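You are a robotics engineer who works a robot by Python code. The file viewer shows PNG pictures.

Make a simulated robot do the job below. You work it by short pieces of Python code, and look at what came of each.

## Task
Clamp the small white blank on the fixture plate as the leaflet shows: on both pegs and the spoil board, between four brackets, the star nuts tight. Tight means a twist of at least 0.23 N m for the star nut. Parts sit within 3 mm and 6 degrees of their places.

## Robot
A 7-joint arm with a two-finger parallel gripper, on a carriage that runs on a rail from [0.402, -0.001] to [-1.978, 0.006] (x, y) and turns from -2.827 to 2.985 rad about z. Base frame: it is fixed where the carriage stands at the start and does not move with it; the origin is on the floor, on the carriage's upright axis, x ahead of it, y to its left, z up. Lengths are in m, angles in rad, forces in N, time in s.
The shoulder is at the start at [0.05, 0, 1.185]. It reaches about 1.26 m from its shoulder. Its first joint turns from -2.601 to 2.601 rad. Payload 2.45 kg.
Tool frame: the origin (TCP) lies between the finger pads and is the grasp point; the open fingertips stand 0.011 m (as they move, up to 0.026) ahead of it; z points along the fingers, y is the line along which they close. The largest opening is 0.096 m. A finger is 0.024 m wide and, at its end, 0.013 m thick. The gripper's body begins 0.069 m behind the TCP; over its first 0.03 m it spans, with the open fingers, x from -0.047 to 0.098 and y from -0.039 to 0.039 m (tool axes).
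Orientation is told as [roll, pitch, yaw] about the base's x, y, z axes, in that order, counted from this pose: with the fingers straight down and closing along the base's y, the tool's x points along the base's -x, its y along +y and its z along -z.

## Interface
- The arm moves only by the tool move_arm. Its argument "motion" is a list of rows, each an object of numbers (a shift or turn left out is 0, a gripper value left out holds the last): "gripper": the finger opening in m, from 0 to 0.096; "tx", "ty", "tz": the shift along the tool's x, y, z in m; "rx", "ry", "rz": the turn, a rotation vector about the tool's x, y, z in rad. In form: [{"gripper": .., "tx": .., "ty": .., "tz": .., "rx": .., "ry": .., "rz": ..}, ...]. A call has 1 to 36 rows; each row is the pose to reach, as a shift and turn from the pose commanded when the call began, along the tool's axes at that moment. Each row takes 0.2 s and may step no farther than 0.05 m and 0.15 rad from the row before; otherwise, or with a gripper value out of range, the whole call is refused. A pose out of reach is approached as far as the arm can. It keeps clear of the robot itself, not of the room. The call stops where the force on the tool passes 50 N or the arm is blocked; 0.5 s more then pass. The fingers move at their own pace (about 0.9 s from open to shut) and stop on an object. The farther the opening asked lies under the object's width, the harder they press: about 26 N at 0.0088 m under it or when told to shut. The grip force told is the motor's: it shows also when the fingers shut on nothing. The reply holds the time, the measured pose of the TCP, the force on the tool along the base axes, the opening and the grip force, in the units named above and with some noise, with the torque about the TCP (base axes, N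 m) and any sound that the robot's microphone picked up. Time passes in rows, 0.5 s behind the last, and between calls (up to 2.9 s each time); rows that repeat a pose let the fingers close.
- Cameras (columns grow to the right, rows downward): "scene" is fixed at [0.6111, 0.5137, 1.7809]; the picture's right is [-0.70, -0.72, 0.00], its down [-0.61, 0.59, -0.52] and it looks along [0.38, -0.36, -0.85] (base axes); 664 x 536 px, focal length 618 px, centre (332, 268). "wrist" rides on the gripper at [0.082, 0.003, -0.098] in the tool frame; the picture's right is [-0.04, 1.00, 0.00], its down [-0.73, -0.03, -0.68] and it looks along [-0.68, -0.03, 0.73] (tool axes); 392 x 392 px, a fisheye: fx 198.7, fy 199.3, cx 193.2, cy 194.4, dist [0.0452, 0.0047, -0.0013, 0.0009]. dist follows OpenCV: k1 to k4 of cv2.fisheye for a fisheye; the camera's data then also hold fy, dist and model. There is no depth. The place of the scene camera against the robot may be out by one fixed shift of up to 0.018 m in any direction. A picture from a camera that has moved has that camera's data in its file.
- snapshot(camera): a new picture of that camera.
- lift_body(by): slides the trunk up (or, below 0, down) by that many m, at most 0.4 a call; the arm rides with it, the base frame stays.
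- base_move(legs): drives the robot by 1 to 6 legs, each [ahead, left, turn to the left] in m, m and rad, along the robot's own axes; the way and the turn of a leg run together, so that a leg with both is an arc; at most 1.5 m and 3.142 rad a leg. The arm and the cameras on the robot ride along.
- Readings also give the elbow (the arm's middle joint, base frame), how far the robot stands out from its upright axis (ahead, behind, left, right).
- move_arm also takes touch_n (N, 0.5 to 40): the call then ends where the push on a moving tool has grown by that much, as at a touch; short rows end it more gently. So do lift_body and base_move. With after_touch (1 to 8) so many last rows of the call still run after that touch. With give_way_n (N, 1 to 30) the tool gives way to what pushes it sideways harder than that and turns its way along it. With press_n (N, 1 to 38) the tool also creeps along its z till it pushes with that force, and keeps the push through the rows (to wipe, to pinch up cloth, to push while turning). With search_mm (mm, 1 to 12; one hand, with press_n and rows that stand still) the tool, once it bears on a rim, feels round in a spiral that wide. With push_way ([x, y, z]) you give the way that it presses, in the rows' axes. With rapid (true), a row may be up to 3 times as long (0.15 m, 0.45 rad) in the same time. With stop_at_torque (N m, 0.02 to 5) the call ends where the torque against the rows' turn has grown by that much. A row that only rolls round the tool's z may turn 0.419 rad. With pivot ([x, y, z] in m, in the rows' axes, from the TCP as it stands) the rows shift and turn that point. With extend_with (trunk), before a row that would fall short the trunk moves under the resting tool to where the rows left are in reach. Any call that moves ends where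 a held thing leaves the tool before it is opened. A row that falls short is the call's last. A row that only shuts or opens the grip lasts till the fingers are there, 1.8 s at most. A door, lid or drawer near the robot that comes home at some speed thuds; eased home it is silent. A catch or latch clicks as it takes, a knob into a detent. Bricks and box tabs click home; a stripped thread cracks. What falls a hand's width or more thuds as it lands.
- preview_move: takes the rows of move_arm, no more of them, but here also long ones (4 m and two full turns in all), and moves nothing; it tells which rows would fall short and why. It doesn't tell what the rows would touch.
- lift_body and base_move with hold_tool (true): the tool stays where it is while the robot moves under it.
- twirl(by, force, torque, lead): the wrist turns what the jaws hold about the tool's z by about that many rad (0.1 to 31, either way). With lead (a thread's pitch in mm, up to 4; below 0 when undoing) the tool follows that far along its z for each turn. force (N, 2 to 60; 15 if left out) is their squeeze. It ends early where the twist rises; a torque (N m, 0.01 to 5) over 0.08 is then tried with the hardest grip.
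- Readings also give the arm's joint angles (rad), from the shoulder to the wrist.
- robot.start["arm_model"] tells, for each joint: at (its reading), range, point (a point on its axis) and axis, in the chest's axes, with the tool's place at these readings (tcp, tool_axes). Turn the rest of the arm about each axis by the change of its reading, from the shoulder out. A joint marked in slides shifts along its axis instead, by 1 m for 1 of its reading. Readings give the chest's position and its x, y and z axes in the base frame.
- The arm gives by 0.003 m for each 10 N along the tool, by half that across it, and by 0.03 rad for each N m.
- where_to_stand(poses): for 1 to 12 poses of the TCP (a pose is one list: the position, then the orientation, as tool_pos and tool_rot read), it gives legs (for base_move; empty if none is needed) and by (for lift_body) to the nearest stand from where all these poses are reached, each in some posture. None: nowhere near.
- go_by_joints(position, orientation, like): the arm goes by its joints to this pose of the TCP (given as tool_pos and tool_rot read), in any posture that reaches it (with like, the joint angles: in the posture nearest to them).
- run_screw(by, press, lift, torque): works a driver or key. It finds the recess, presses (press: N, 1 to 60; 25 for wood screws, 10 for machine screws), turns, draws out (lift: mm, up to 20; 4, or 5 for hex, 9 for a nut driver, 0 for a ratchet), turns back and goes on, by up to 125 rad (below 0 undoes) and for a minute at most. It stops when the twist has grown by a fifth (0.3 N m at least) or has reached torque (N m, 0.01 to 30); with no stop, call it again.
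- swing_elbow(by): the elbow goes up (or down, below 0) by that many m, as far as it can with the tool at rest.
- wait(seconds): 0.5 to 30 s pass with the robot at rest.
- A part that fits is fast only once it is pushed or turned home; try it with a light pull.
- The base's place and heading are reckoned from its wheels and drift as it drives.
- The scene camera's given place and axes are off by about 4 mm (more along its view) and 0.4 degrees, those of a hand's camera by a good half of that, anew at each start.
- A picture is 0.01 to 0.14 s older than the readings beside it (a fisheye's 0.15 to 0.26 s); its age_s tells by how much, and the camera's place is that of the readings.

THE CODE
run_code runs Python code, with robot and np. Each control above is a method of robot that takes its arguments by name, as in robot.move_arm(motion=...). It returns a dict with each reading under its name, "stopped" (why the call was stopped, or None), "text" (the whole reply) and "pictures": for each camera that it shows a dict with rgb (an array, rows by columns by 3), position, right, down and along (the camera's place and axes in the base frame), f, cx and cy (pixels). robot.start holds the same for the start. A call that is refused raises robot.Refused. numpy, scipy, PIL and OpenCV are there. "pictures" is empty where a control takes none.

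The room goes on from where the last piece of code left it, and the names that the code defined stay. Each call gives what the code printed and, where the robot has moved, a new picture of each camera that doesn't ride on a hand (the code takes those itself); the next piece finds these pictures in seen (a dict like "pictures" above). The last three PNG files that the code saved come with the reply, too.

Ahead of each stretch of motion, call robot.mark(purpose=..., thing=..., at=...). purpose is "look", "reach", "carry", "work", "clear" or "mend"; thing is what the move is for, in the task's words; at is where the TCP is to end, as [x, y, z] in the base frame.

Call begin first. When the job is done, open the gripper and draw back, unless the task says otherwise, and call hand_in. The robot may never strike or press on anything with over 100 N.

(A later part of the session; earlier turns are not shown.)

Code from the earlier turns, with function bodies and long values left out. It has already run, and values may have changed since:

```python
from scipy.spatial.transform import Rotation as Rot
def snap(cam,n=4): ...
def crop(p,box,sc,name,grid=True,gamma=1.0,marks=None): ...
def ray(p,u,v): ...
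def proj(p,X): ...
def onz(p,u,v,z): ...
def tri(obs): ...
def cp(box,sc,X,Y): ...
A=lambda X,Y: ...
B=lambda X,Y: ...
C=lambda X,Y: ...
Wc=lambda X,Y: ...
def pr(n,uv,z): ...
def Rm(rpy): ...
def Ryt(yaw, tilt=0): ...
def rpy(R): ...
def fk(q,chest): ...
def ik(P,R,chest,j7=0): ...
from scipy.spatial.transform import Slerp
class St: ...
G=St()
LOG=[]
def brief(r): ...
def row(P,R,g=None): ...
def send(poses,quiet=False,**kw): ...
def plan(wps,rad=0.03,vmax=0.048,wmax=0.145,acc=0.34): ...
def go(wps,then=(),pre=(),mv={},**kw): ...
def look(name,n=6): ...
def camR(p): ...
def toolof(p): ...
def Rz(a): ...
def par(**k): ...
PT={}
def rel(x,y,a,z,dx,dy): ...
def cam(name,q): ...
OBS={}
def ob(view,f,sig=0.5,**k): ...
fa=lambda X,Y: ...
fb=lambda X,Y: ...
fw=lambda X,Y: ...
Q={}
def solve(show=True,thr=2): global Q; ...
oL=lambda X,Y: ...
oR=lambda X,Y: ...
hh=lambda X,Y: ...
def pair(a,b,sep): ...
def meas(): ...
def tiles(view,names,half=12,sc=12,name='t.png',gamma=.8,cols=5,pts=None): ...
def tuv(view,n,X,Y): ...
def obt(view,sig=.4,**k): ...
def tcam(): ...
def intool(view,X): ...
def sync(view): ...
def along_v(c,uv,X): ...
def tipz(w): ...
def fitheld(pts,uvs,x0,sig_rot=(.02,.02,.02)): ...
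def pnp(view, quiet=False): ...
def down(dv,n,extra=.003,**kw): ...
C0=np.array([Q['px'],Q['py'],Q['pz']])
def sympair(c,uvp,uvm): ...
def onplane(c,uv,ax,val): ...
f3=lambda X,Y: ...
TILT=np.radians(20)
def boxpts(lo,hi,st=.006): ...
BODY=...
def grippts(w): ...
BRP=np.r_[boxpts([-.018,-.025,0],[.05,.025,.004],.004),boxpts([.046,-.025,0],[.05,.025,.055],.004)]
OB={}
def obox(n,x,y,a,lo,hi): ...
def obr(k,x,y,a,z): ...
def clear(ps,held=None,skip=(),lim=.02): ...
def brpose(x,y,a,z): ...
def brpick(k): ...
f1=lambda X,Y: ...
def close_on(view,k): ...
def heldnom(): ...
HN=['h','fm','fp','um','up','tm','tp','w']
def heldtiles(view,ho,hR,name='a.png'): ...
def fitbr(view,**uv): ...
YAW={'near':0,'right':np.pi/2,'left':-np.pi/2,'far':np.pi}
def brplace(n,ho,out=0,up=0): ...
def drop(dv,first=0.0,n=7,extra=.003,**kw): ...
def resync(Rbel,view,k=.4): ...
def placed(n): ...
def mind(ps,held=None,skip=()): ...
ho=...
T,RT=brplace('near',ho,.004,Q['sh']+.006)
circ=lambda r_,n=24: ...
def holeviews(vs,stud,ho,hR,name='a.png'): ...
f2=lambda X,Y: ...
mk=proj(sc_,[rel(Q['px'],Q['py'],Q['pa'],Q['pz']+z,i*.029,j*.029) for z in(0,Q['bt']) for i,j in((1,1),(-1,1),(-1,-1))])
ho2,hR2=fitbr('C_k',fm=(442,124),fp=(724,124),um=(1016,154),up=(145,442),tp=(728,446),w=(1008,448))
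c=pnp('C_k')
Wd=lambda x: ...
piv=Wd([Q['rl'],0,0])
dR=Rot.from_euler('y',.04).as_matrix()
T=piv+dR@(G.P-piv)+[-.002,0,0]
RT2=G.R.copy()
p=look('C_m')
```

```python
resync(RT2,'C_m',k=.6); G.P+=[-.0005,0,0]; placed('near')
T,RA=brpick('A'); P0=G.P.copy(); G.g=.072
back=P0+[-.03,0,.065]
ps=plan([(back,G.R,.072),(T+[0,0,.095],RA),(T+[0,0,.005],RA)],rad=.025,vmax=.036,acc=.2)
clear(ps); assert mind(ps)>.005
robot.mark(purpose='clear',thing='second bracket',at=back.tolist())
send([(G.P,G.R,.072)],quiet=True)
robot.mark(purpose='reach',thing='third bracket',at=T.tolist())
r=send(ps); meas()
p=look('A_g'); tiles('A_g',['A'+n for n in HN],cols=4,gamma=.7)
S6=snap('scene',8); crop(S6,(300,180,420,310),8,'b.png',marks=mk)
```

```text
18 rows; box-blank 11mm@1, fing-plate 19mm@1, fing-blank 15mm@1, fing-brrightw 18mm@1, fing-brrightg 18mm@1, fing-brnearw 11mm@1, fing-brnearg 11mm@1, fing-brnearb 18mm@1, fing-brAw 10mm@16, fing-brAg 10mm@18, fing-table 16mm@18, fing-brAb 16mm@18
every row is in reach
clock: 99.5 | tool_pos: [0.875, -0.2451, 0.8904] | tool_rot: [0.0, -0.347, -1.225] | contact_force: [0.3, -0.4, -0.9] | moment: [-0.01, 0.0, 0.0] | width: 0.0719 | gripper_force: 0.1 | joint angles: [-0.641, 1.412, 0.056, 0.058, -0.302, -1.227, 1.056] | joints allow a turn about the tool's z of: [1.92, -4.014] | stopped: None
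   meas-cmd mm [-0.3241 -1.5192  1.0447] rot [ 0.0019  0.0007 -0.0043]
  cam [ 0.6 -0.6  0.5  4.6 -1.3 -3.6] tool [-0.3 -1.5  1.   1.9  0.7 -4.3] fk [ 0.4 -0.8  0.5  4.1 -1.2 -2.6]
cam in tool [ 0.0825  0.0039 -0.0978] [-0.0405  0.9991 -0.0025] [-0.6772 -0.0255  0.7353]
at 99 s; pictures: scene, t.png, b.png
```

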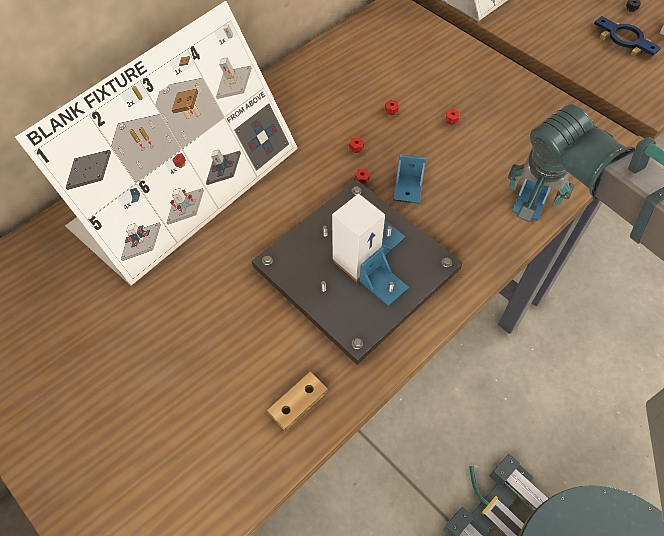

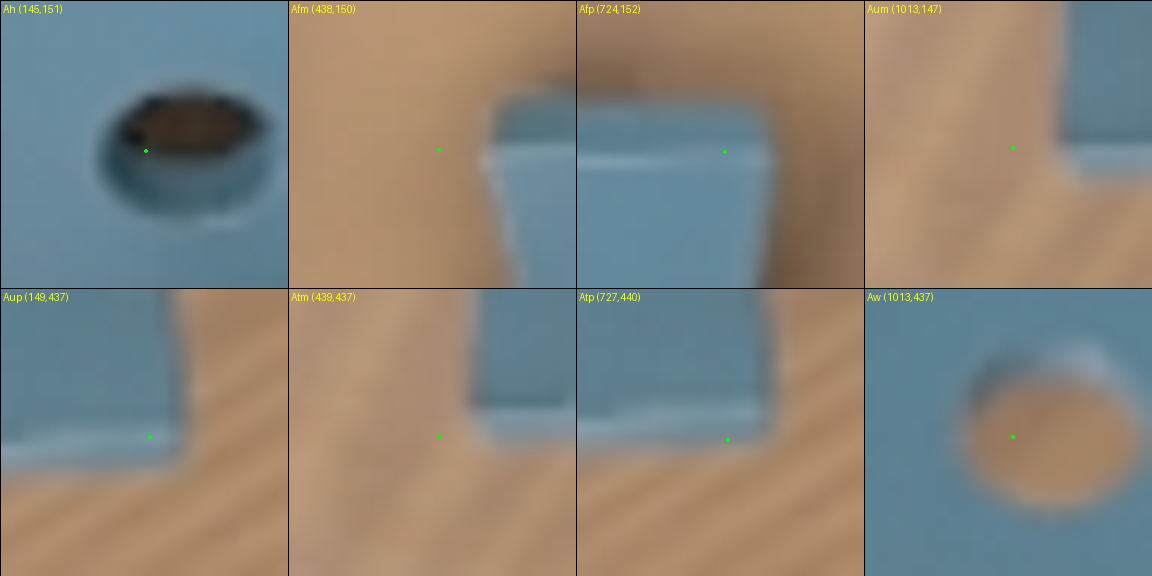

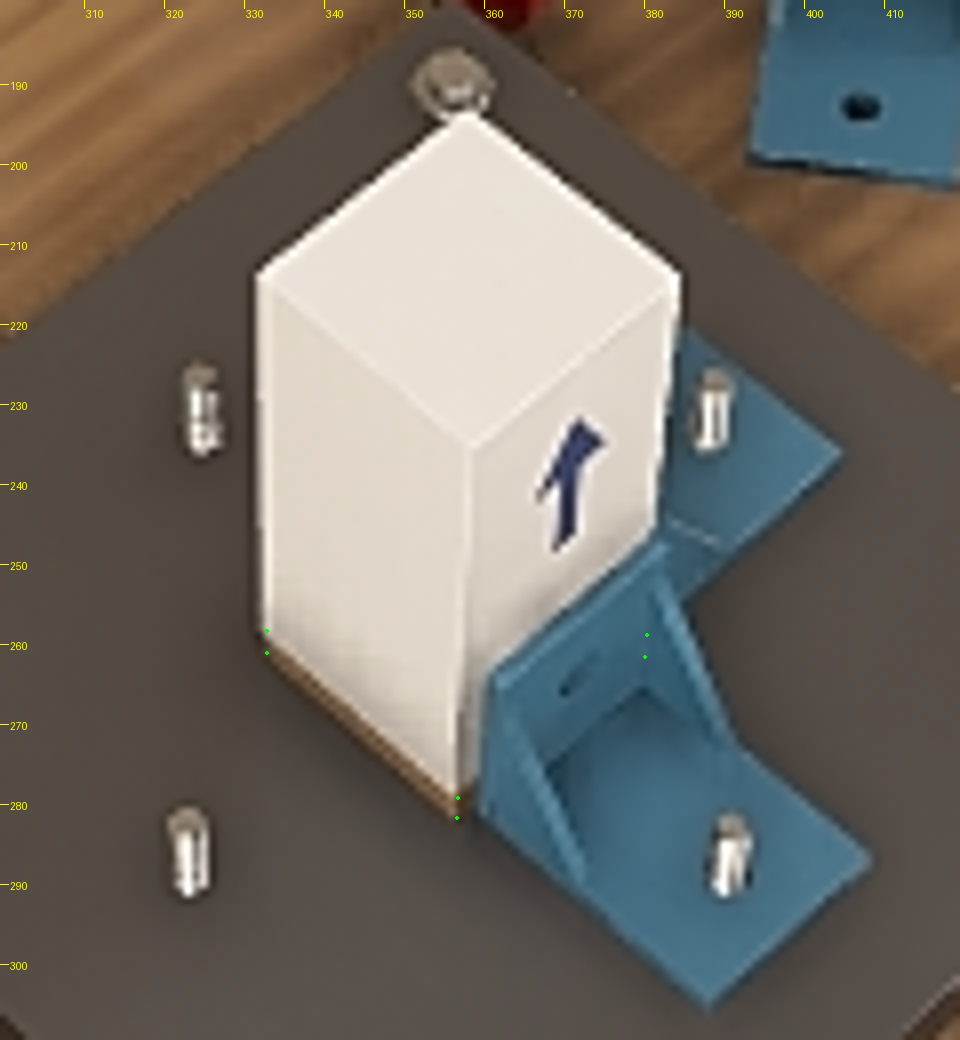

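```python
obt('A_g',.3,Ah=(186,153),Afm=(484,155),Afp=(774,157),Aum=(1056,146),Aup=(191,430),Atm=(484,441),Atp=(768,441),Aw=(1054,441))
solve(show=['rA','m','rl','rf','px','py','pz','ph','sr','sh','d'])
r=close_on('A_g','A'); meas()
p=look('A_h'); heldtiles('A_h',*heldnom())
```

```text
rms 0.569466839322407
  out ('C_k', 'pl_mp') [-2.4983 -0.0304]
  out ('C_k', 'pl_mm') [-2.3487  0.1875]
  out ('peg1_h', 'tool2') [-0.29   -2.1384]
mx -0.0007±0.0003; my -0.0002±0.0001; mz 0.0021±0.0011; ma 0.0047±0.0013; mb -0.0029±0.0016; mc -0.0025±0.0015; du 0.0369±0.3615; dv -0.3166±0.3509; px 1.0018±0.0003; py 0.0971±0.0003; pz 0.8709±0.0011; ph 0.1298±0.0002; sr 0.0796±0.0001; sh 0.0244±0.0001; d1 0.0002±0.0002; d2 0.0018±0.0002; d3 0.0128±0.0003; rl 0.0497±0.0003; rf 0.0177±0.0002; rAx 0.8677±0.0006; rAy -0.2211±0.0006; rAa -1.2151±0.0031
dv [ 0.0017  0.0012 -0.0051] [-0.0045  0.0016  0.0093]
clock: 100.6 | tool_pos: [0.8758, -0.2435, 0.8849] | tool_rot: [0.003, -0.345, -1.224] | contact_force: [0.8, -0.2, 0.0] | moment: [0.0, -0.07, 0.0] | width: 0.0495 | gripper_force: 25.7 | joint angles: [-0.644, 1.403, 0.056, 0.059, -0.304, -1.22, 1.063] | joints allow a turn about the tool's z of: [1.92, -4.014] | stopped: None
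   meas-cmd mm [-1.2341 -1.1068  0.6131] rot [ 0.0048 -0.0013 -0.0023]
  cam [ 0.2 -0.6 -0.3  4.1 -2.1 -1.8] tool [-1.2 -1.1  0.6  4.8 -1.3 -2.3] fk [-0.9 -0.4  0.3  3.8 -0.8 -3.8]
cam in tool [ 0.0824  0.0044 -0.0971] [-0.0399  0.9992 -0.0004] [-0.6792 -0.0268  0.7334]
at 101 s; pictures: scene, a.png
```

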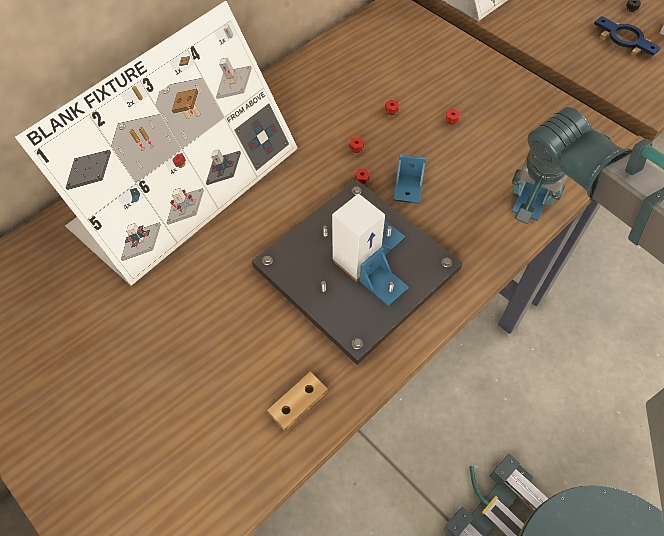

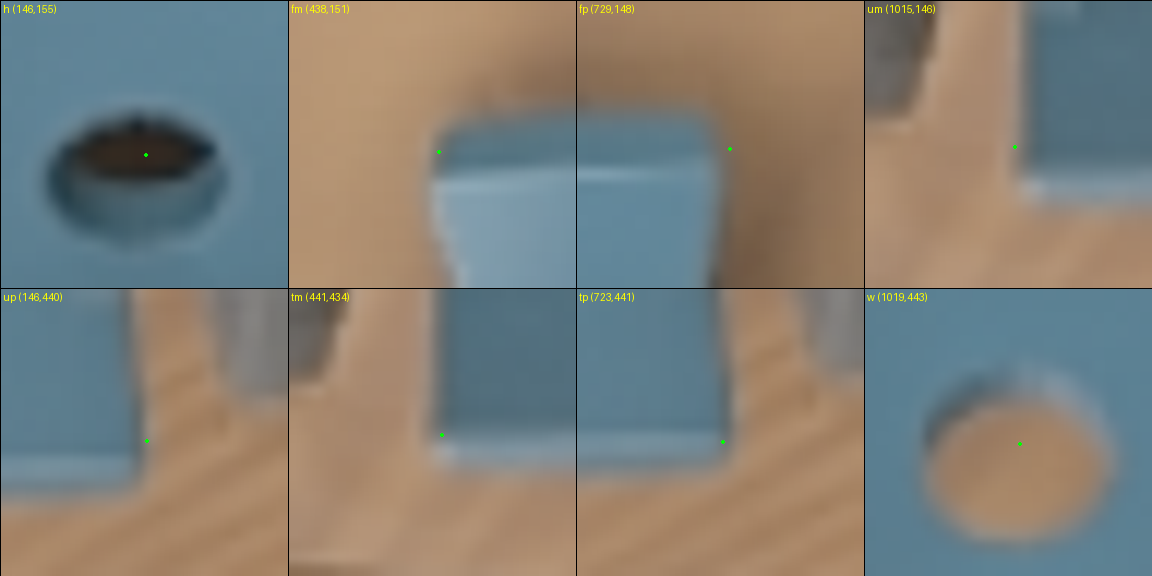

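```python
for k in list(OBS):
    if k[0]=='C_k': OBS.pop(k)
ho,hR=fitbr('A_h',h=(138,179),fm=(428,186),fp=(722,171),um=(1018,179),up=(145,458),tm=(444,466),tp=(726,464),w=(1016,468))
for s_ in 'wgb': OB.pop('brA'+s_)
T,RT=brplace('left',ho,.005,Q['sh']+.006); T1,_=brplace('left',ho,.045,Q['sh']+.022)
ps=plan([([G.P[0],G.P[1],.965],G.R),([.89,.195,.975],RT),(T1,RT),(T,RT)],rad=.05,vmax=.04,acc=.2)
held=BRP@hR.T+ho; clear(ps,held); assert mind(ps[2:-3],held)>.009
robot.mark(purpose='carry',thing='third bracket',at=brplace('left',ho)[0].tolist())
r=send(ps); meas()
p=look('A_p')
tiles('A_p',['st_near','st_far','sb_far','sb_left','pl_mp','pl_pp','st_left'],cols=4,gamma=.7)
heldtiles('A_p',ho,hR)
```

```text
held dev [-1.  -0.5 -1.1  8.3 -1.4 -4.5] res [-0.1  0.8 -0.3 -0.9 -0.1  0.  -0.3 -0.7  0.8  1.1 -0.1 -0.7 -0.2 -0.4  0.5 -0. ]
20 rows; fing-table 15mm@1, held-table 9mm@1, held-studleft 7mm@20, held-blank 6mm@20, held-brnearw 11mm@20, held-brnearg 11mm@20, fing-blank 13mm@20, fing-brnearw 17mm@20, fing-brnearg 20mm@20
every row is in reach
clock: 105.0 | tool_pos: [0.9998, 0.1569, 0.9338] | tool_rot: [-0.002, -0.352, -1.575] | contact_force: [0.0, 0.0, -2.5] | moment: [0.02, 0.0, -0.02] | width: 0.0495 | gripper_force: 26.1 | joint angles: [-1.251, 1.51, 0.145, 0.148, -0.325, -1.641, 1.941] | joints allow a turn about the tool's z of: [1.047, -4.887] | stopped: None
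   meas-cmd mm [-2.7634 -1.6154 -0.1235] rot [-0.0029  0.0019 -0.0004]
  cam [-2.1 -4.   0.9 -1.4  3.8 -2.6] tool [-2.8 -1.6 -0.1 -2.9  1.9 -0.4] fk [-1.5 -2.5  1.1 -1.1  3.2 -1.4]
cam in tool [ 0.0793  0.004  -0.0983] [-0.0417  0.9992  0.0029] [-0.6774 -0.0304  0.7351]
at 105 s; pictures: scene, t.png, a.png
```

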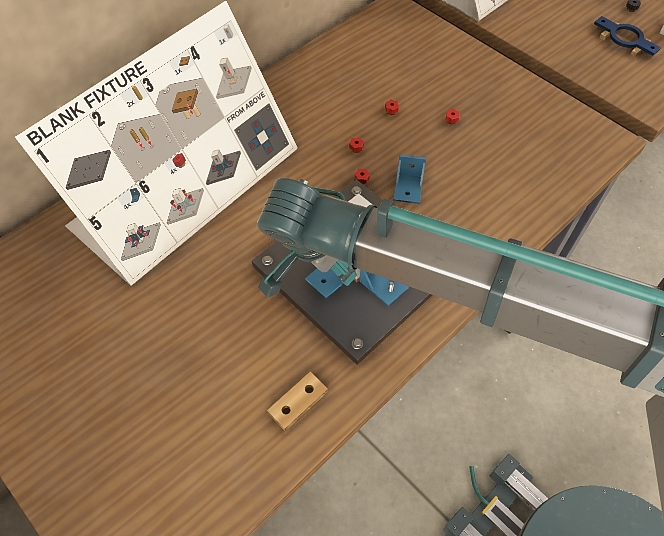

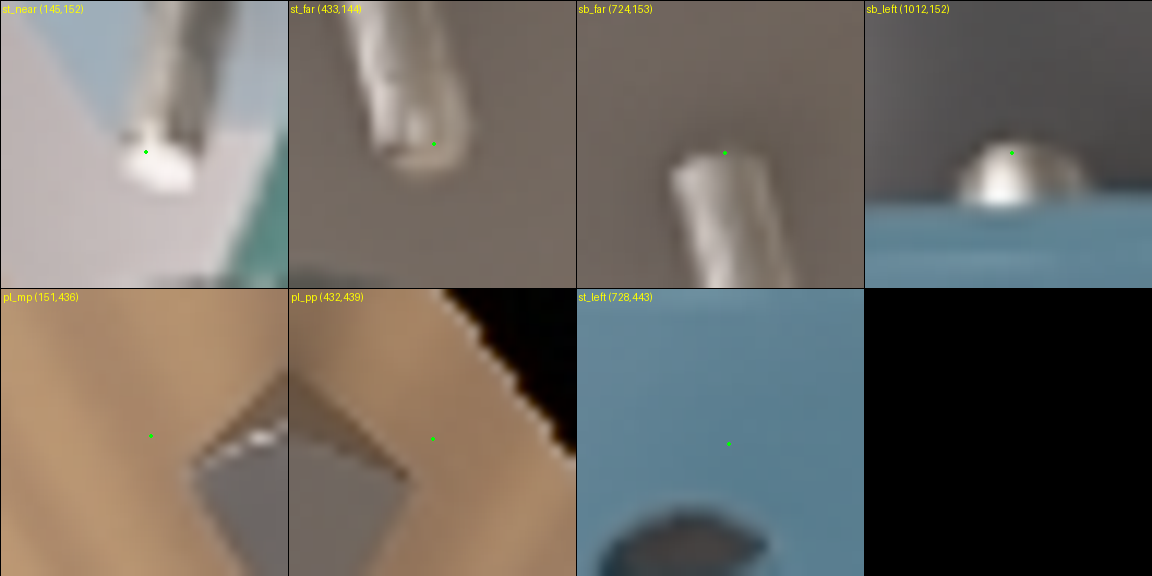

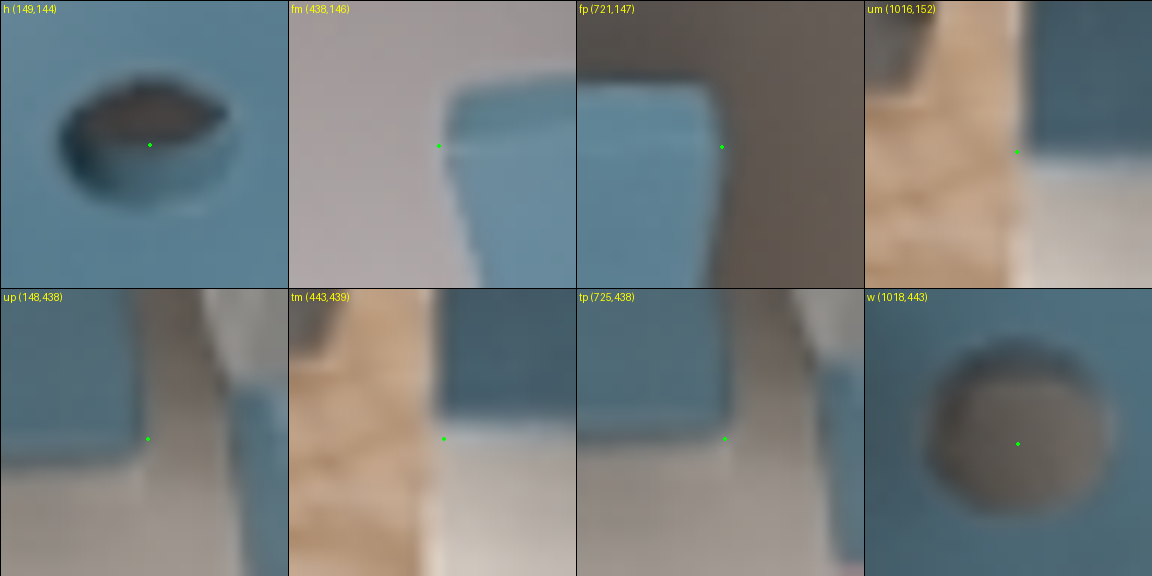

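```python
obt('A_p',.4,st_near=(160,170),st_far=(426,161),pl_mp=(187,475),pl_pp=(418,480))
obt('A_p',.6,sb_far=(720,176),sb_left=(1023,195))
c=pnp('A_p'); dv=PT['st_left'](Q)-(c['TP']+c['TR']@ho); print(dv, Rot.from_matrix(c['TR']@hR).as_euler('xyz'),YAW['left']+Q['pa'])
assert np.linalg.norm(dv[:2])<.008
dv=dv+[0,0,.003]
r=send([(G.P+dv*.6,G.R),(G.P+dv,G.R)]); meas()
p=look('A_q'); tiles('A_q',['st_near','st_far','sb_far','sb_left','pl_mp','pl_pp','st_left'],cols=4,gamma=.7)
```

```text
pnp [-0.4  3.1  0.1  0.3  0.3 -0.5] res [ 0.7 -0.1  0.5  0.4 -1.1 -0.5 -0.5  0.4  0.1 -0.4 -0.2 -0.4] TP [1.     0.1576 0.9349] [-0.0044 -0.3501 -1.5769]
[ 0.0026 -0.0041 -0.0069] [-0.0134 -0.0024 -1.5771] -1.5753351218500726
clock: 105.7 | tool_pos: [1.0044, 0.1527, 0.9311] | tool_rot: [-0.005, -0.349, -1.575] | contact_force: [0.1, 1.2, -1.2] | moment: [0.06, 0.02, -0.03] | width: 0.0495 | gripper_force: 26.1 | joint angles: [-1.246, 1.504, 0.147, 0.148, -0.325, -1.635, 1.937] | joints allow a turn about the tool's z of: [1.047, -4.887] | stopped: None
   meas-cmd mm [-0.7332 -1.7396  1.1121] rot [ 0.0001  0.0047 -0.0014]
  cam [-1.  -2.3  1.5 -0.1  4.4 -2.1] tool [-0.7 -1.7  1.1  0.1  4.7 -1.4] fk [-1.5 -1.   0.4 -1.1  4.8 -0.6]
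cam in tool [ 0.0814  0.0028 -0.0982] [-0.0411  0.9992  0.0003] [-0.6786 -0.028   0.7339]
at 106 s; pictures: scene, t.png
```

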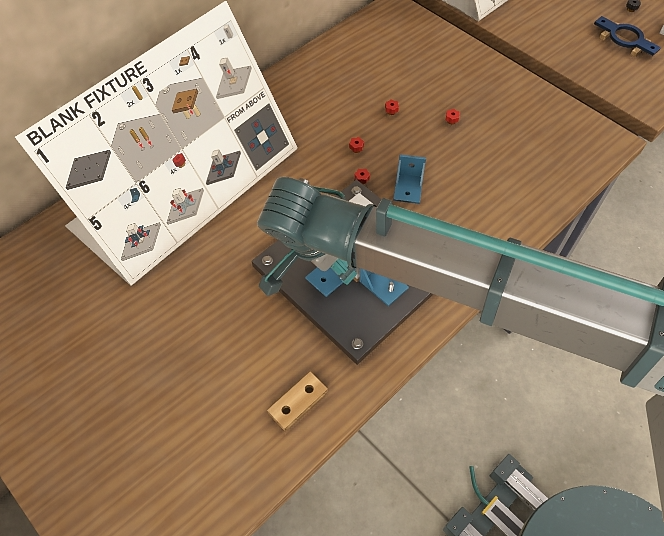

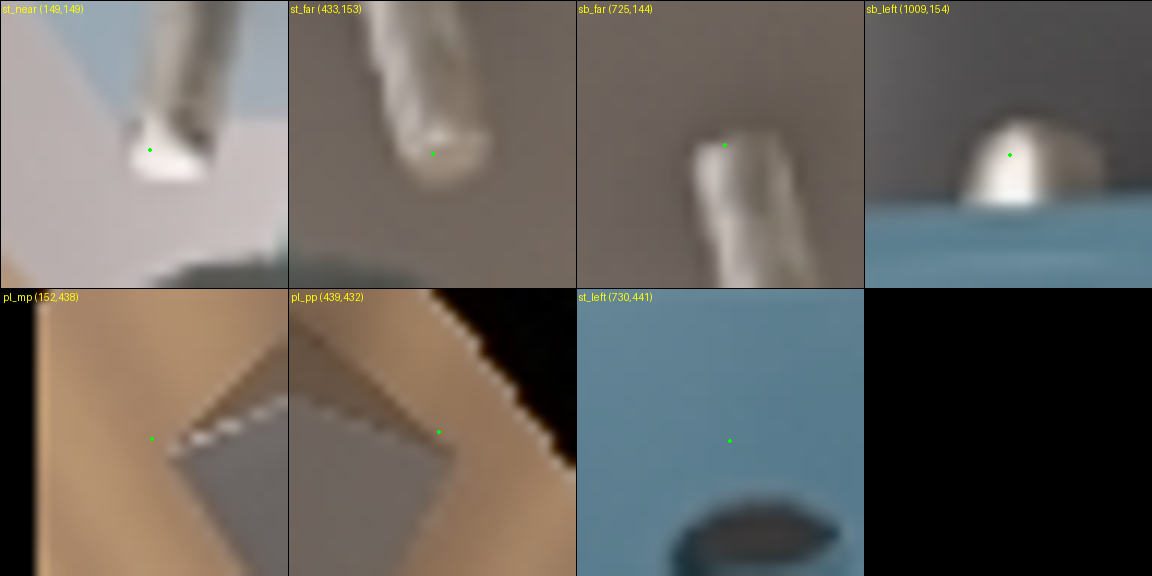

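```python
obt('A_q',.4,st_near=(168,163),st_far=(447,166),pl_mp=(166,455),pl_pp=(461,455))
obt('A_q',.6,sb_far=(741,157),sb_left=(1035,174))
c=pnp('A_q'); dv=PT['sb_left'](Q)-(c['TP']+c['TR']@ho); print(dv)
assert np.linalg.norm(dv[:2])<.002
def seat(n,dv,bias=.0015,**kw):
    a=YAW[n]+Q['pa']; out=-np.array([np.cos(a),np.sin(a),0]); P0=G.P.copy(); ps=[]; N=8; dz=dv[2]-.003
    for i in range(N+1):
        z=dz*i/N; h=z-dv[2]   # height over the plate
        ps.append((P0+[dv[0],dv[1],z]+out*bias*np.clip((.020-h)/.005,0,1),G.R))
    return send(ps,touch_n=7,**kw)
r=seat('left',dv); meas()
p=look('A_i'); crop(p,(130,85,260,245),6,'a.png',gamma=.7)
```

```text
pnp [-1.4  0.8 -0.9 -0.4  0.1 -0.8] res [-0.2  0.1  0.4  0.3 -0.2 -0.7 -0.6  0.1 -0.1  0.1 -0.2 -0.1] TP [1.0028 0.153  0.9306] [-0.0048 -0.3495 -1.5767]
[-0.0002  0.0005 -0.027 ]
clock: 108.3 | tool_pos: [1.0036, 0.1562, 0.9042] | tool_rot: [-0.002, -0.353, -1.578] | contact_force: [-0.2, 0.0, 0.3] | moment: [-0.05, -0.07, -0.04] | width: 0.0495 | gripper_force: 25.9 | joint angles: [-1.25, 1.47, 0.148, 0.15, -0.328, -1.6, 1.955] | joints allow a turn about the tool's z of: [1.047, -4.887] | stopped in row 9: the force on the tool changed by as much as was asked; the commanded pose now lies on the row's line, as far along as the tool got | stopped: stopped in row 9: the force on the tool changed by as much as was asked; the commanded pose now lies on the row's line, as far along as the tool got
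   meas-cmd mm [0. 0. 0.] rot [0. 0. 0.]
  cam [-0.7 -0.8  0.6 -0.4 -0.9  2.9] tool [0. 0. 0. 0. 0. 0.] fk [ 0.7 -0.4  0.5  0.6 -3.4  1.2]
cam in tool [ 0.081   0.0019 -0.0983] [-0.0378  0.9993 -0.0016] [-0.6789 -0.0244  0.7338]
at 108 s; pictures: scene, a.png
```

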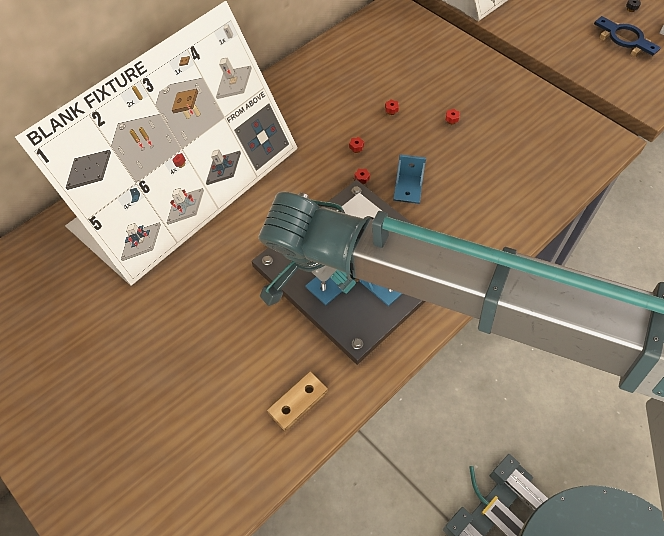

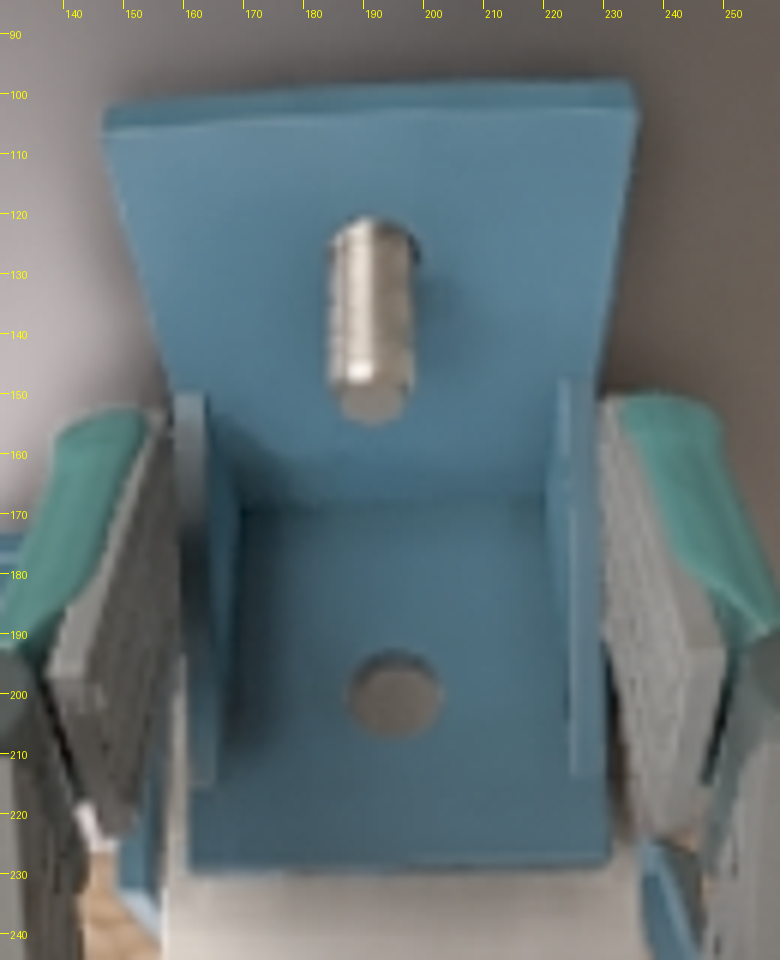

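```python
BODY['boom']=boxpts([.026,-.012,-.15],[.098,.015,-.11])
resync(RT,'A_i'); placed('left')
T,RD=brpick('D'); P0=G.P.copy(); G.g=.072
back=P0+[0,.03,.085]
ps=plan([(back,G.R,.072),([1.085,.14,1.05],Ryt(-1.35,TILT)),([1.075,-.06,1.03],Ryt(-1.0,TILT)),(T+[0,0,.095],RD),(T+[0,0,.005],RD)],rad=.035,vmax=.038,acc=.2)
clear(ps); assert mind(ps)>.008
robot.mark(purpose='clear',thing='third bracket',at=back.tolist())
send([(G.P,G.R,.072)],quiet=True)
robot.mark(purpose='reach',thing='fourth bracket',at=T.tolist())
r=send(ps); meas()
p=look('D_g'); tiles('D_g',['D'+n for n in HN]+['n2','n3'],cols=5,gamma=.7); crop(p,(0,0,392,392),3,'w.png')
S6=snap('scene',8); crop(S6,(290,180,420,320),7,'b.png',marks=mk)
```

```text
19 rows; box-blank 17mm@1, fing-plate 19mm@1, fing-blank 11mm@6, fing-brnearw 18mm@1, fing-brnearg 18mm@1, fing-brleftw 10mm@1, fing-brleftg 10mm@1, fing-brleftb 17mm@1, fing-brDw 10mm@17, fing-brDg 10mm@18, fing-table 17mm@19, fing-brDb 16mm@19, fing-nut1 20mm@19
every row is in reach
clock: 113.2 | tool_pos: [1.0625, -0.109, 0.8905] | tool_rot: [0.0, -0.345, -0.935] | contact_force: [-0.2, 0.1, 0.4] | moment: [-0.02, -0.01, -0.02] | width: 0.0719 | gripper_force: 0.0 | joint angles: [-0.873, 1.445, 0.131, 0.133, -0.29, -1.244, 0.99] | joints allow a turn about the tool's z of: [1.92, -4.014] | stopped: None
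   meas-cmd mm [ 1.0287 -2.3117  0.4306] rot [0.0033 0.0024 0.0023]
  cam [ 0.8 -1.9  0.7  2.3  1.  -0.7] tool [ 1.  -2.3  0.4  3.3  2.4  2.3] fk [ 0.6  0.3 -0.3  2.3  1.4  1.5]
cam in tool [ 0.0825  0.0034 -0.0983] [-0.0432  0.999   0.0008] [-0.6796 -0.0299  0.7329]
at 113 s; pictures: scene, t.png, w.png, b.png
```

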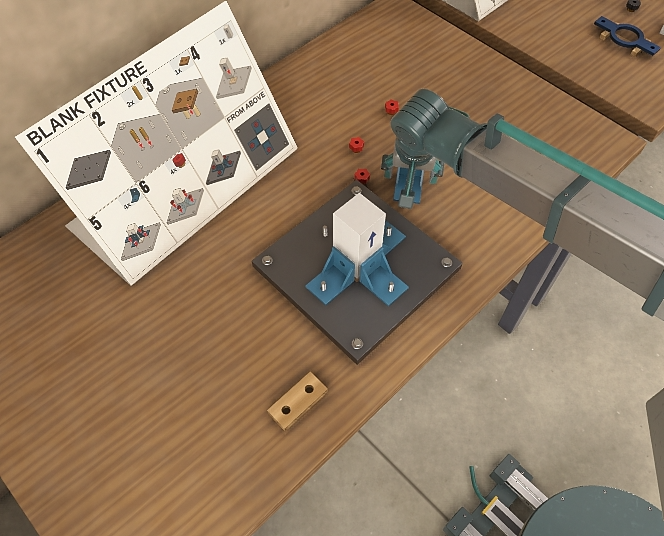

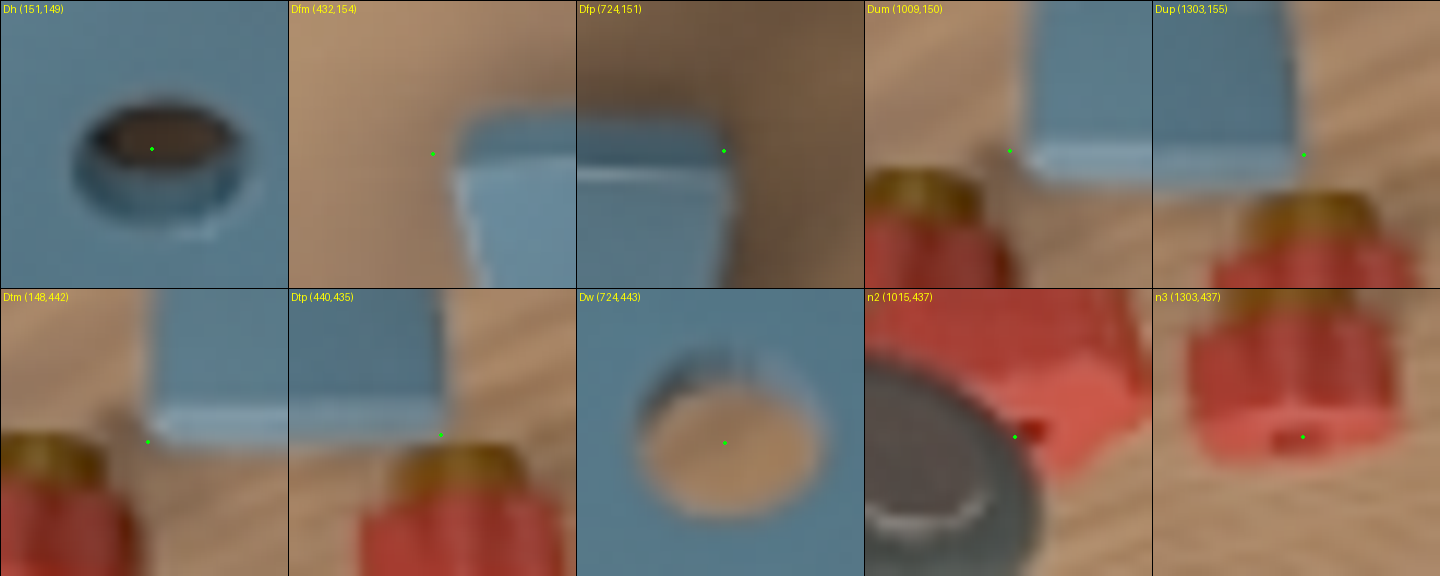

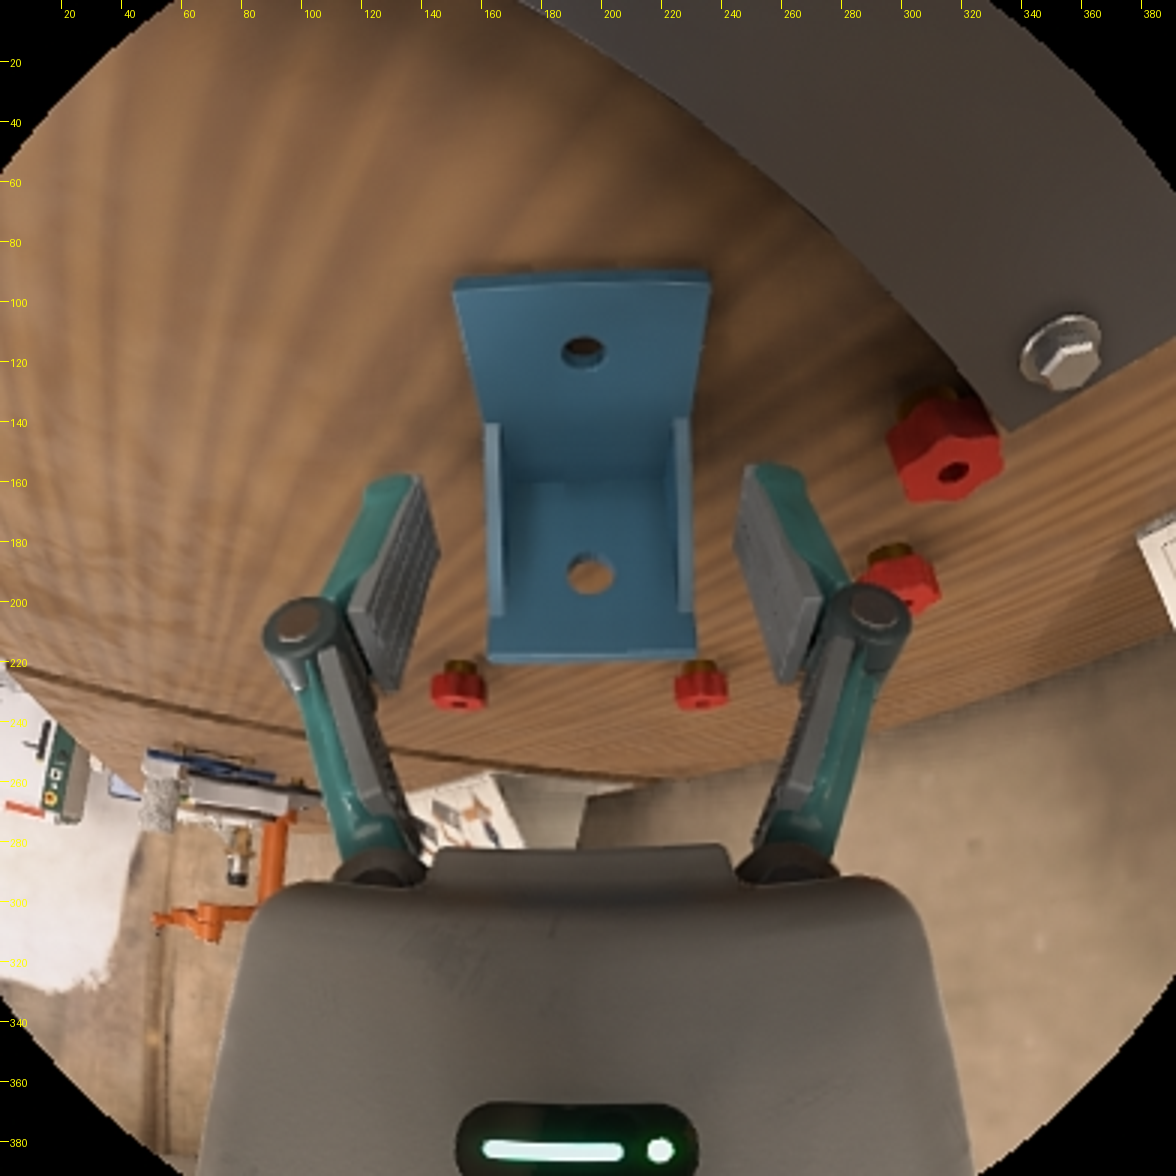

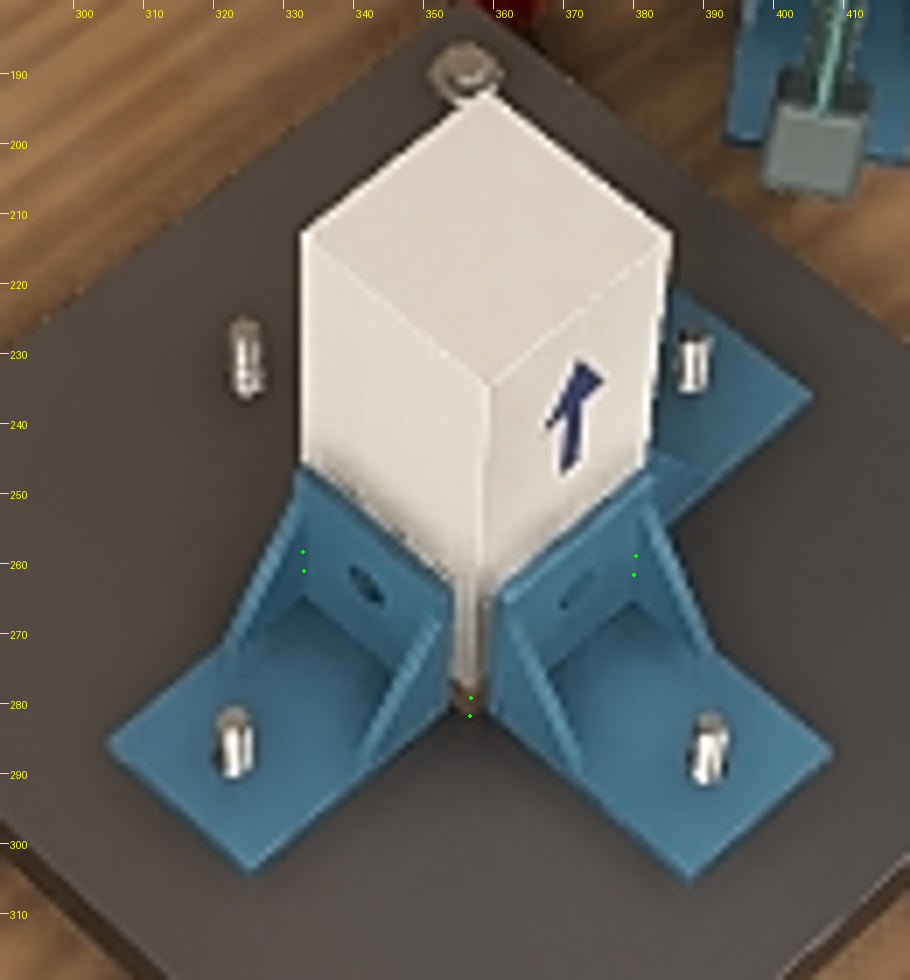

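```python
obt('D_g',.3,Dh=(160,166),Dfm=(450,174),Dfp=(735,177),Dum=(1023,150),Dup=(1305,150),Dtm=(158,442),Dtp=(443,432),Dw=(730,448))
obt('D_g',.5,n3=(1298,440)); ob('D_g',fw,.6,n1=(953,472),n4=(459,704),pl_pm=(1008,432))
solve(show=['rD','m','n','px','py','pz','pa'])
r=close_on('D_g','D'); meas()
p=look('D_h'); heldtiles('D_h',*heldnom())
```

```text
rms 0.5482515903136049
  out ('peg1_h', 'tool2') [-0.2358 -2.0543]
mx -0.0004±0.0003; my -0.0002±0.0001; mz 0.0018±0.0011; ma 0.0047±0.0013; mb -0.0028±0.0016; mc -0.0017±0.0014; px 1.0018±0.0002; py 0.0968±0.0003; pa -0.0051±0.0012; pz 0.8711±0.0011; nh 0.0207±0.0005; rDx 1.0476±0.0005; rDy -0.0878±0.0004; rDa -0.9407±0.0031; n1x 1.1321±0.0006; n1y -0.0506±0.0005; n2x 1.1958±0.0009; n2y -0.1005±0.0009; n3x 1.2175±0.0010; n3y -0.2272±0.0008; n4x 1.1123±0.0009; n4y -0.2950±0.0011
dv [ 0.0003  0.0011 -0.0061] [-0.0027 -0.0005 -0.0033]
clock: 114.5 | tool_pos: [1.0616, -0.1078, 0.883] | tool_rot: [0.0, -0.345, -0.935] | contact_force: [-0.1, 0.8, 0.2] | moment: [0.05, 0.0, -0.01] | width: 0.0497 | gripper_force: 25.9 | joint angles: [-0.873, 1.436, 0.131, 0.133, -0.29, -1.236, 0.993] | joints allow a turn about the tool's z of: [1.92, -4.014] | stopped: None
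   meas-cmd mm [-0.1951 -2.1684 -0.943 ] rot [0.0033 0.0024 0.0023]
  cam [-0.  -1.9 -0.4  2.   2.4 -0.2] tool [-0.2 -2.2 -0.9  3.3  2.4  2.3] fk [-0.7 -0.6 -0.8  3.2  1.9  0.9]
cam in tool [ 0.082   0.0036 -0.0984] [-0.0423  0.999   0.0018] [-0.6792 -0.0301  0.7333]
at 115 s; pictures: scene, a.png
```

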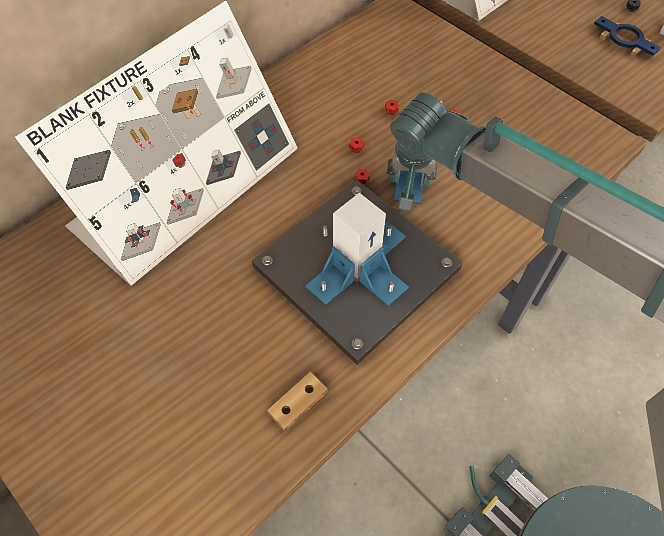

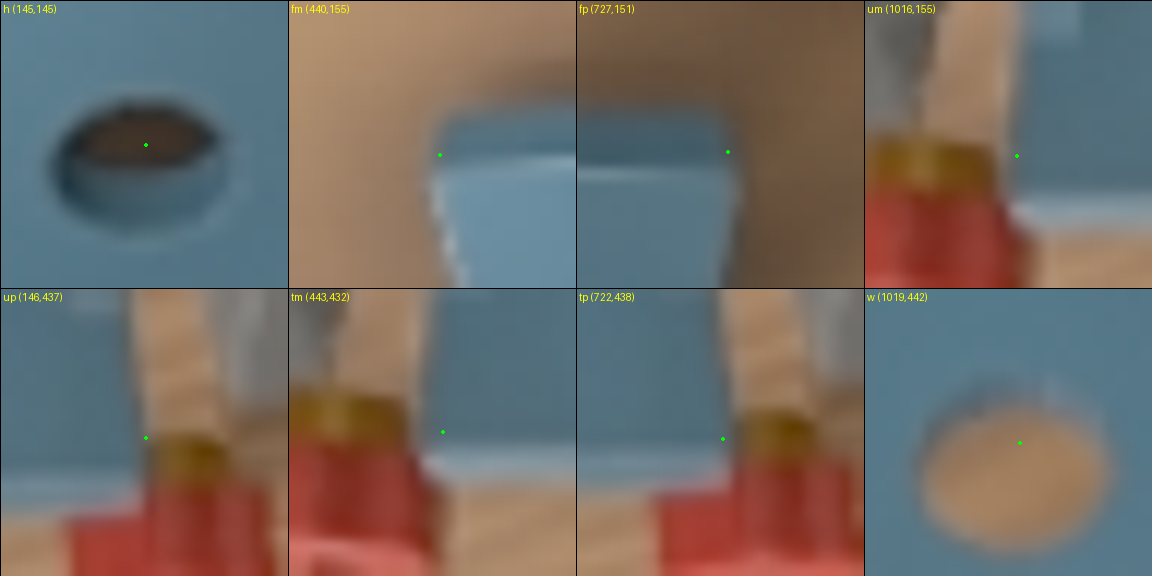

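```python
ho,hR=fitbr('D_h',h=(141,166),fm=(429,175),fp=(738,173),um=(1006,200),up=(150,474),tm=(436,483),tp=(727,482),w=(1015,478))
for s_ in 'wgb': OB.pop('brD'+s_)
T,RT=brplace('far',ho,.006,Q['sh']+.006); T1,_=brplace('far',ho,.04,Q['sh']+.022)
ps=plan([([G.P[0],G.P[1],.94],Ryt(-.7,TILT)),([1.08,-.07,.96],Ryt(.6,TILT)),([1.105,0.0,.965],Ryt(1.9,TILT)),(T1,RT),(T,RT)],rad=.025,vmax=.03,wmax=.147,acc=.25)
held=BRP@hR.T+ho; clear(ps,held); print(mind(ps[2:-3],held))
```

```text
held dev [-0.1 -0.2 -2.8  7.2 -7.1  3. ] res [ 0.6  0.9 -0.7 -0.4 -0.4 -0.8  0.3  0.1  0.2  1.2 -0.4 -1.6 -0.  -0.6  0.2  0.4]
33 rows; fing-table 14mm@1, held-table 9mm@1, held-studfar 7mm@33, fing-blank 13mm@33, held-blank 7mm@33, held-brrightw 12mm@33, held-brrightg 12mm@33, held-brleftw 12mm@33, held-brleftg 12mm@33, fing-brrightw 17mm@33, fing-brrightg 19mm@33, fing-brleftw 16mm@33, fing-brleftg 18mm@33
would fall short: row 24, 25, 26, 27, 28, 29, 30, 31, 32, 33 (row 24: joint 7 at its end (1 is at the shoulder); short by 0.003 m and 1.1 rad; another posture of the arm reaches the last pose; with extend_with the robot looks for a place from which the rows are in reach)
0.023913253223534946
at 115 s; pictures: scene
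```

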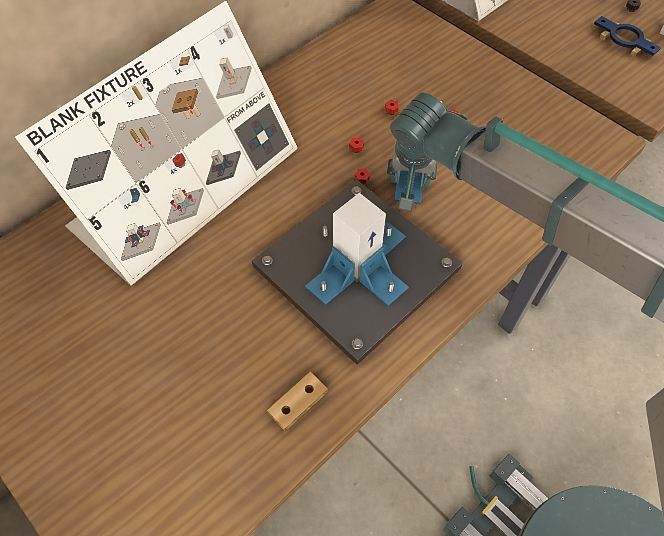

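```python
def rows(poses):
    out=[];prev=np.zeros(3)
    for p in poses:
        d=row(*p); w=np.array([d['rx'],d['ry'],d['rz']]); n=np.linalg.norm(w)
        if n>1e-6:
            w2=w*(n-2*np.pi)/n
            if np.linalg.norm(w2-prev)<np.linalg.norm(w-prev): w=w2
        d['rx'],d['ry'],d['rz']=map(float,w); prev=w; out.append(d)
    return out
def send(poses,quiet=False,**kw):
    r=robot.move_arm(motion=rows(poses),**kw)
    G.last=r
    for p in poses:
        if len(p)>2 and p[2] is not None: G.g=p[2]
    if r['stopped'] or 'press_n' in kw or 'give_way_n' in kw:
        G.P=np.array(r['tool_pos']); G.R=Rm(r['tool_rot'])
    else:
        G.P=np.array(poses[-1][0],float); G.R=poses[-1][1]
    LOG.append((G.P.copy(),G.R.copy(),{k:v for k,v in r.items() if k!='pictures'}))
    if not quiet: brief(r)
    return r
def clear(ps,held=None,skip=(),lim=.016):
    best={}
    for i,(P,R,g) in enumerate(ps):
        parts=grippts(max(g,G.last['width']) if held is not None else g)
        if held is not None: parts['held']=held
        for pn,pts in parts.items():
            X=pts@R.T+P
            for on,(o,M,lo,hi) in OB.items():
                if on.startswith(tuple(skip)): continue
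                Y=(X-o)@M; d=np.linalg.norm(np.maximum(0,np.maximum(lo-Y,Y-hi)),axis=1).min()
                if d<best.get((pn,on),(lim,))[0]: best[(pn,on)]=(d,i+1)
    print(len(ps),'rows;',', '.join('%s-%s %.0fmm@%d'%(*k,v[0]*1e3,v[1]) for k,v in best.items()))
    t=robot.preview_move(motion=rows(ps[:36]))['text']; print(t); return t
t=clear(ps,held)
W=np.array([[0,0,0]]+[[d['rx'],d['ry'],d['rz']] for d in rows(ps)]); print(np.linalg.norm(np.diff(W,axis=0),axis=1).round(3))
```

```text
33 rows; fing-table 14mm@1, held-table 9mm@1, held-blank 7mm@33, held-studfar 7mm@33, fing-blank 13mm@33, held-brrightw 12mm@33, held-brrightg 12mm@33, held-brleftw 12mm@33, held-brleftg 12mm@33
every row is in reach
[0.031 0.062 0.097 0.143 0.143 0.143 0.143 0.143 0.143 0.143 0.143 0.143 0.143 0.143 0.143 0.143 0.143 0.143 0.143 0.143 0.143 0.143 0.143 0.143
 0.143 0.143 0.143 0.143 0.143 0.143 0.031 0.    0.   ]
at 115 s; pictures: scene
```

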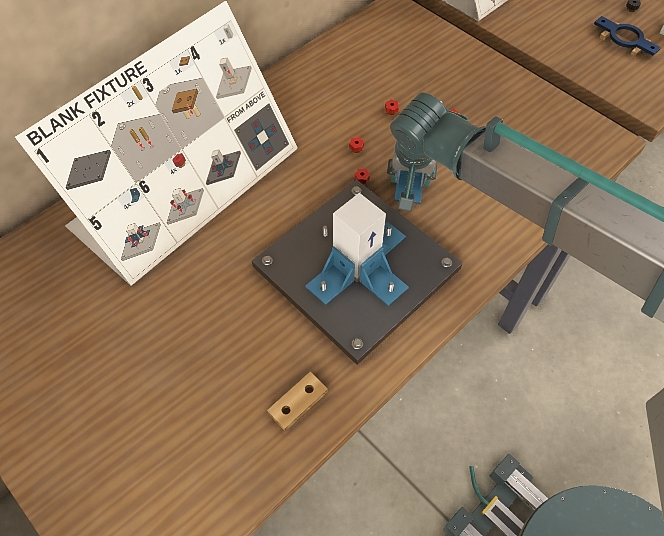

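```python
robot.mark(purpose='carry',thing='fourth bracket',at=brplace('far',ho)[0].tolist())
r=send(ps); meas()
p=look('D_p')
tiles('D_p',['st_left','st_right','sb_far','pl_pp','pl_pm','st_far'],cols=3,gamma=.7)
heldtiles('D_p',ho,hR)
```

```text
clock: 121.7 | tool_pos: [1.0629, 0.0955, 0.9355] | tool_rot: [0.001, -0.347, 3.136] | contact_force: [0.5, -1.4, -3.4] | moment: [-0.04, 0.0, -0.01] | width: 0.0497 | gripper_force: 26.4 | joint angles: [-1.044, 1.517, 0.194, 0.195, 0.059, -1.859, -2.971] | joints allow a turn about the tool's z of: [5.934, 0.0] | stopped: None
  cam [ 1.1 -1.5  1.  -0.5 -1.2 -1.7] tool [ 0.2 -0.8  2.6 -1.  -2.1 -0.1] fk [ 1.   0.   2.   1.2 -2.1  0.6]
cam in tool [ 0.0835  0.004  -0.0967] [-0.0415  0.9991  0.0011] [-0.6791 -0.0291  0.7333]
at 122 s; pictures: scene, t.png, a.png
```

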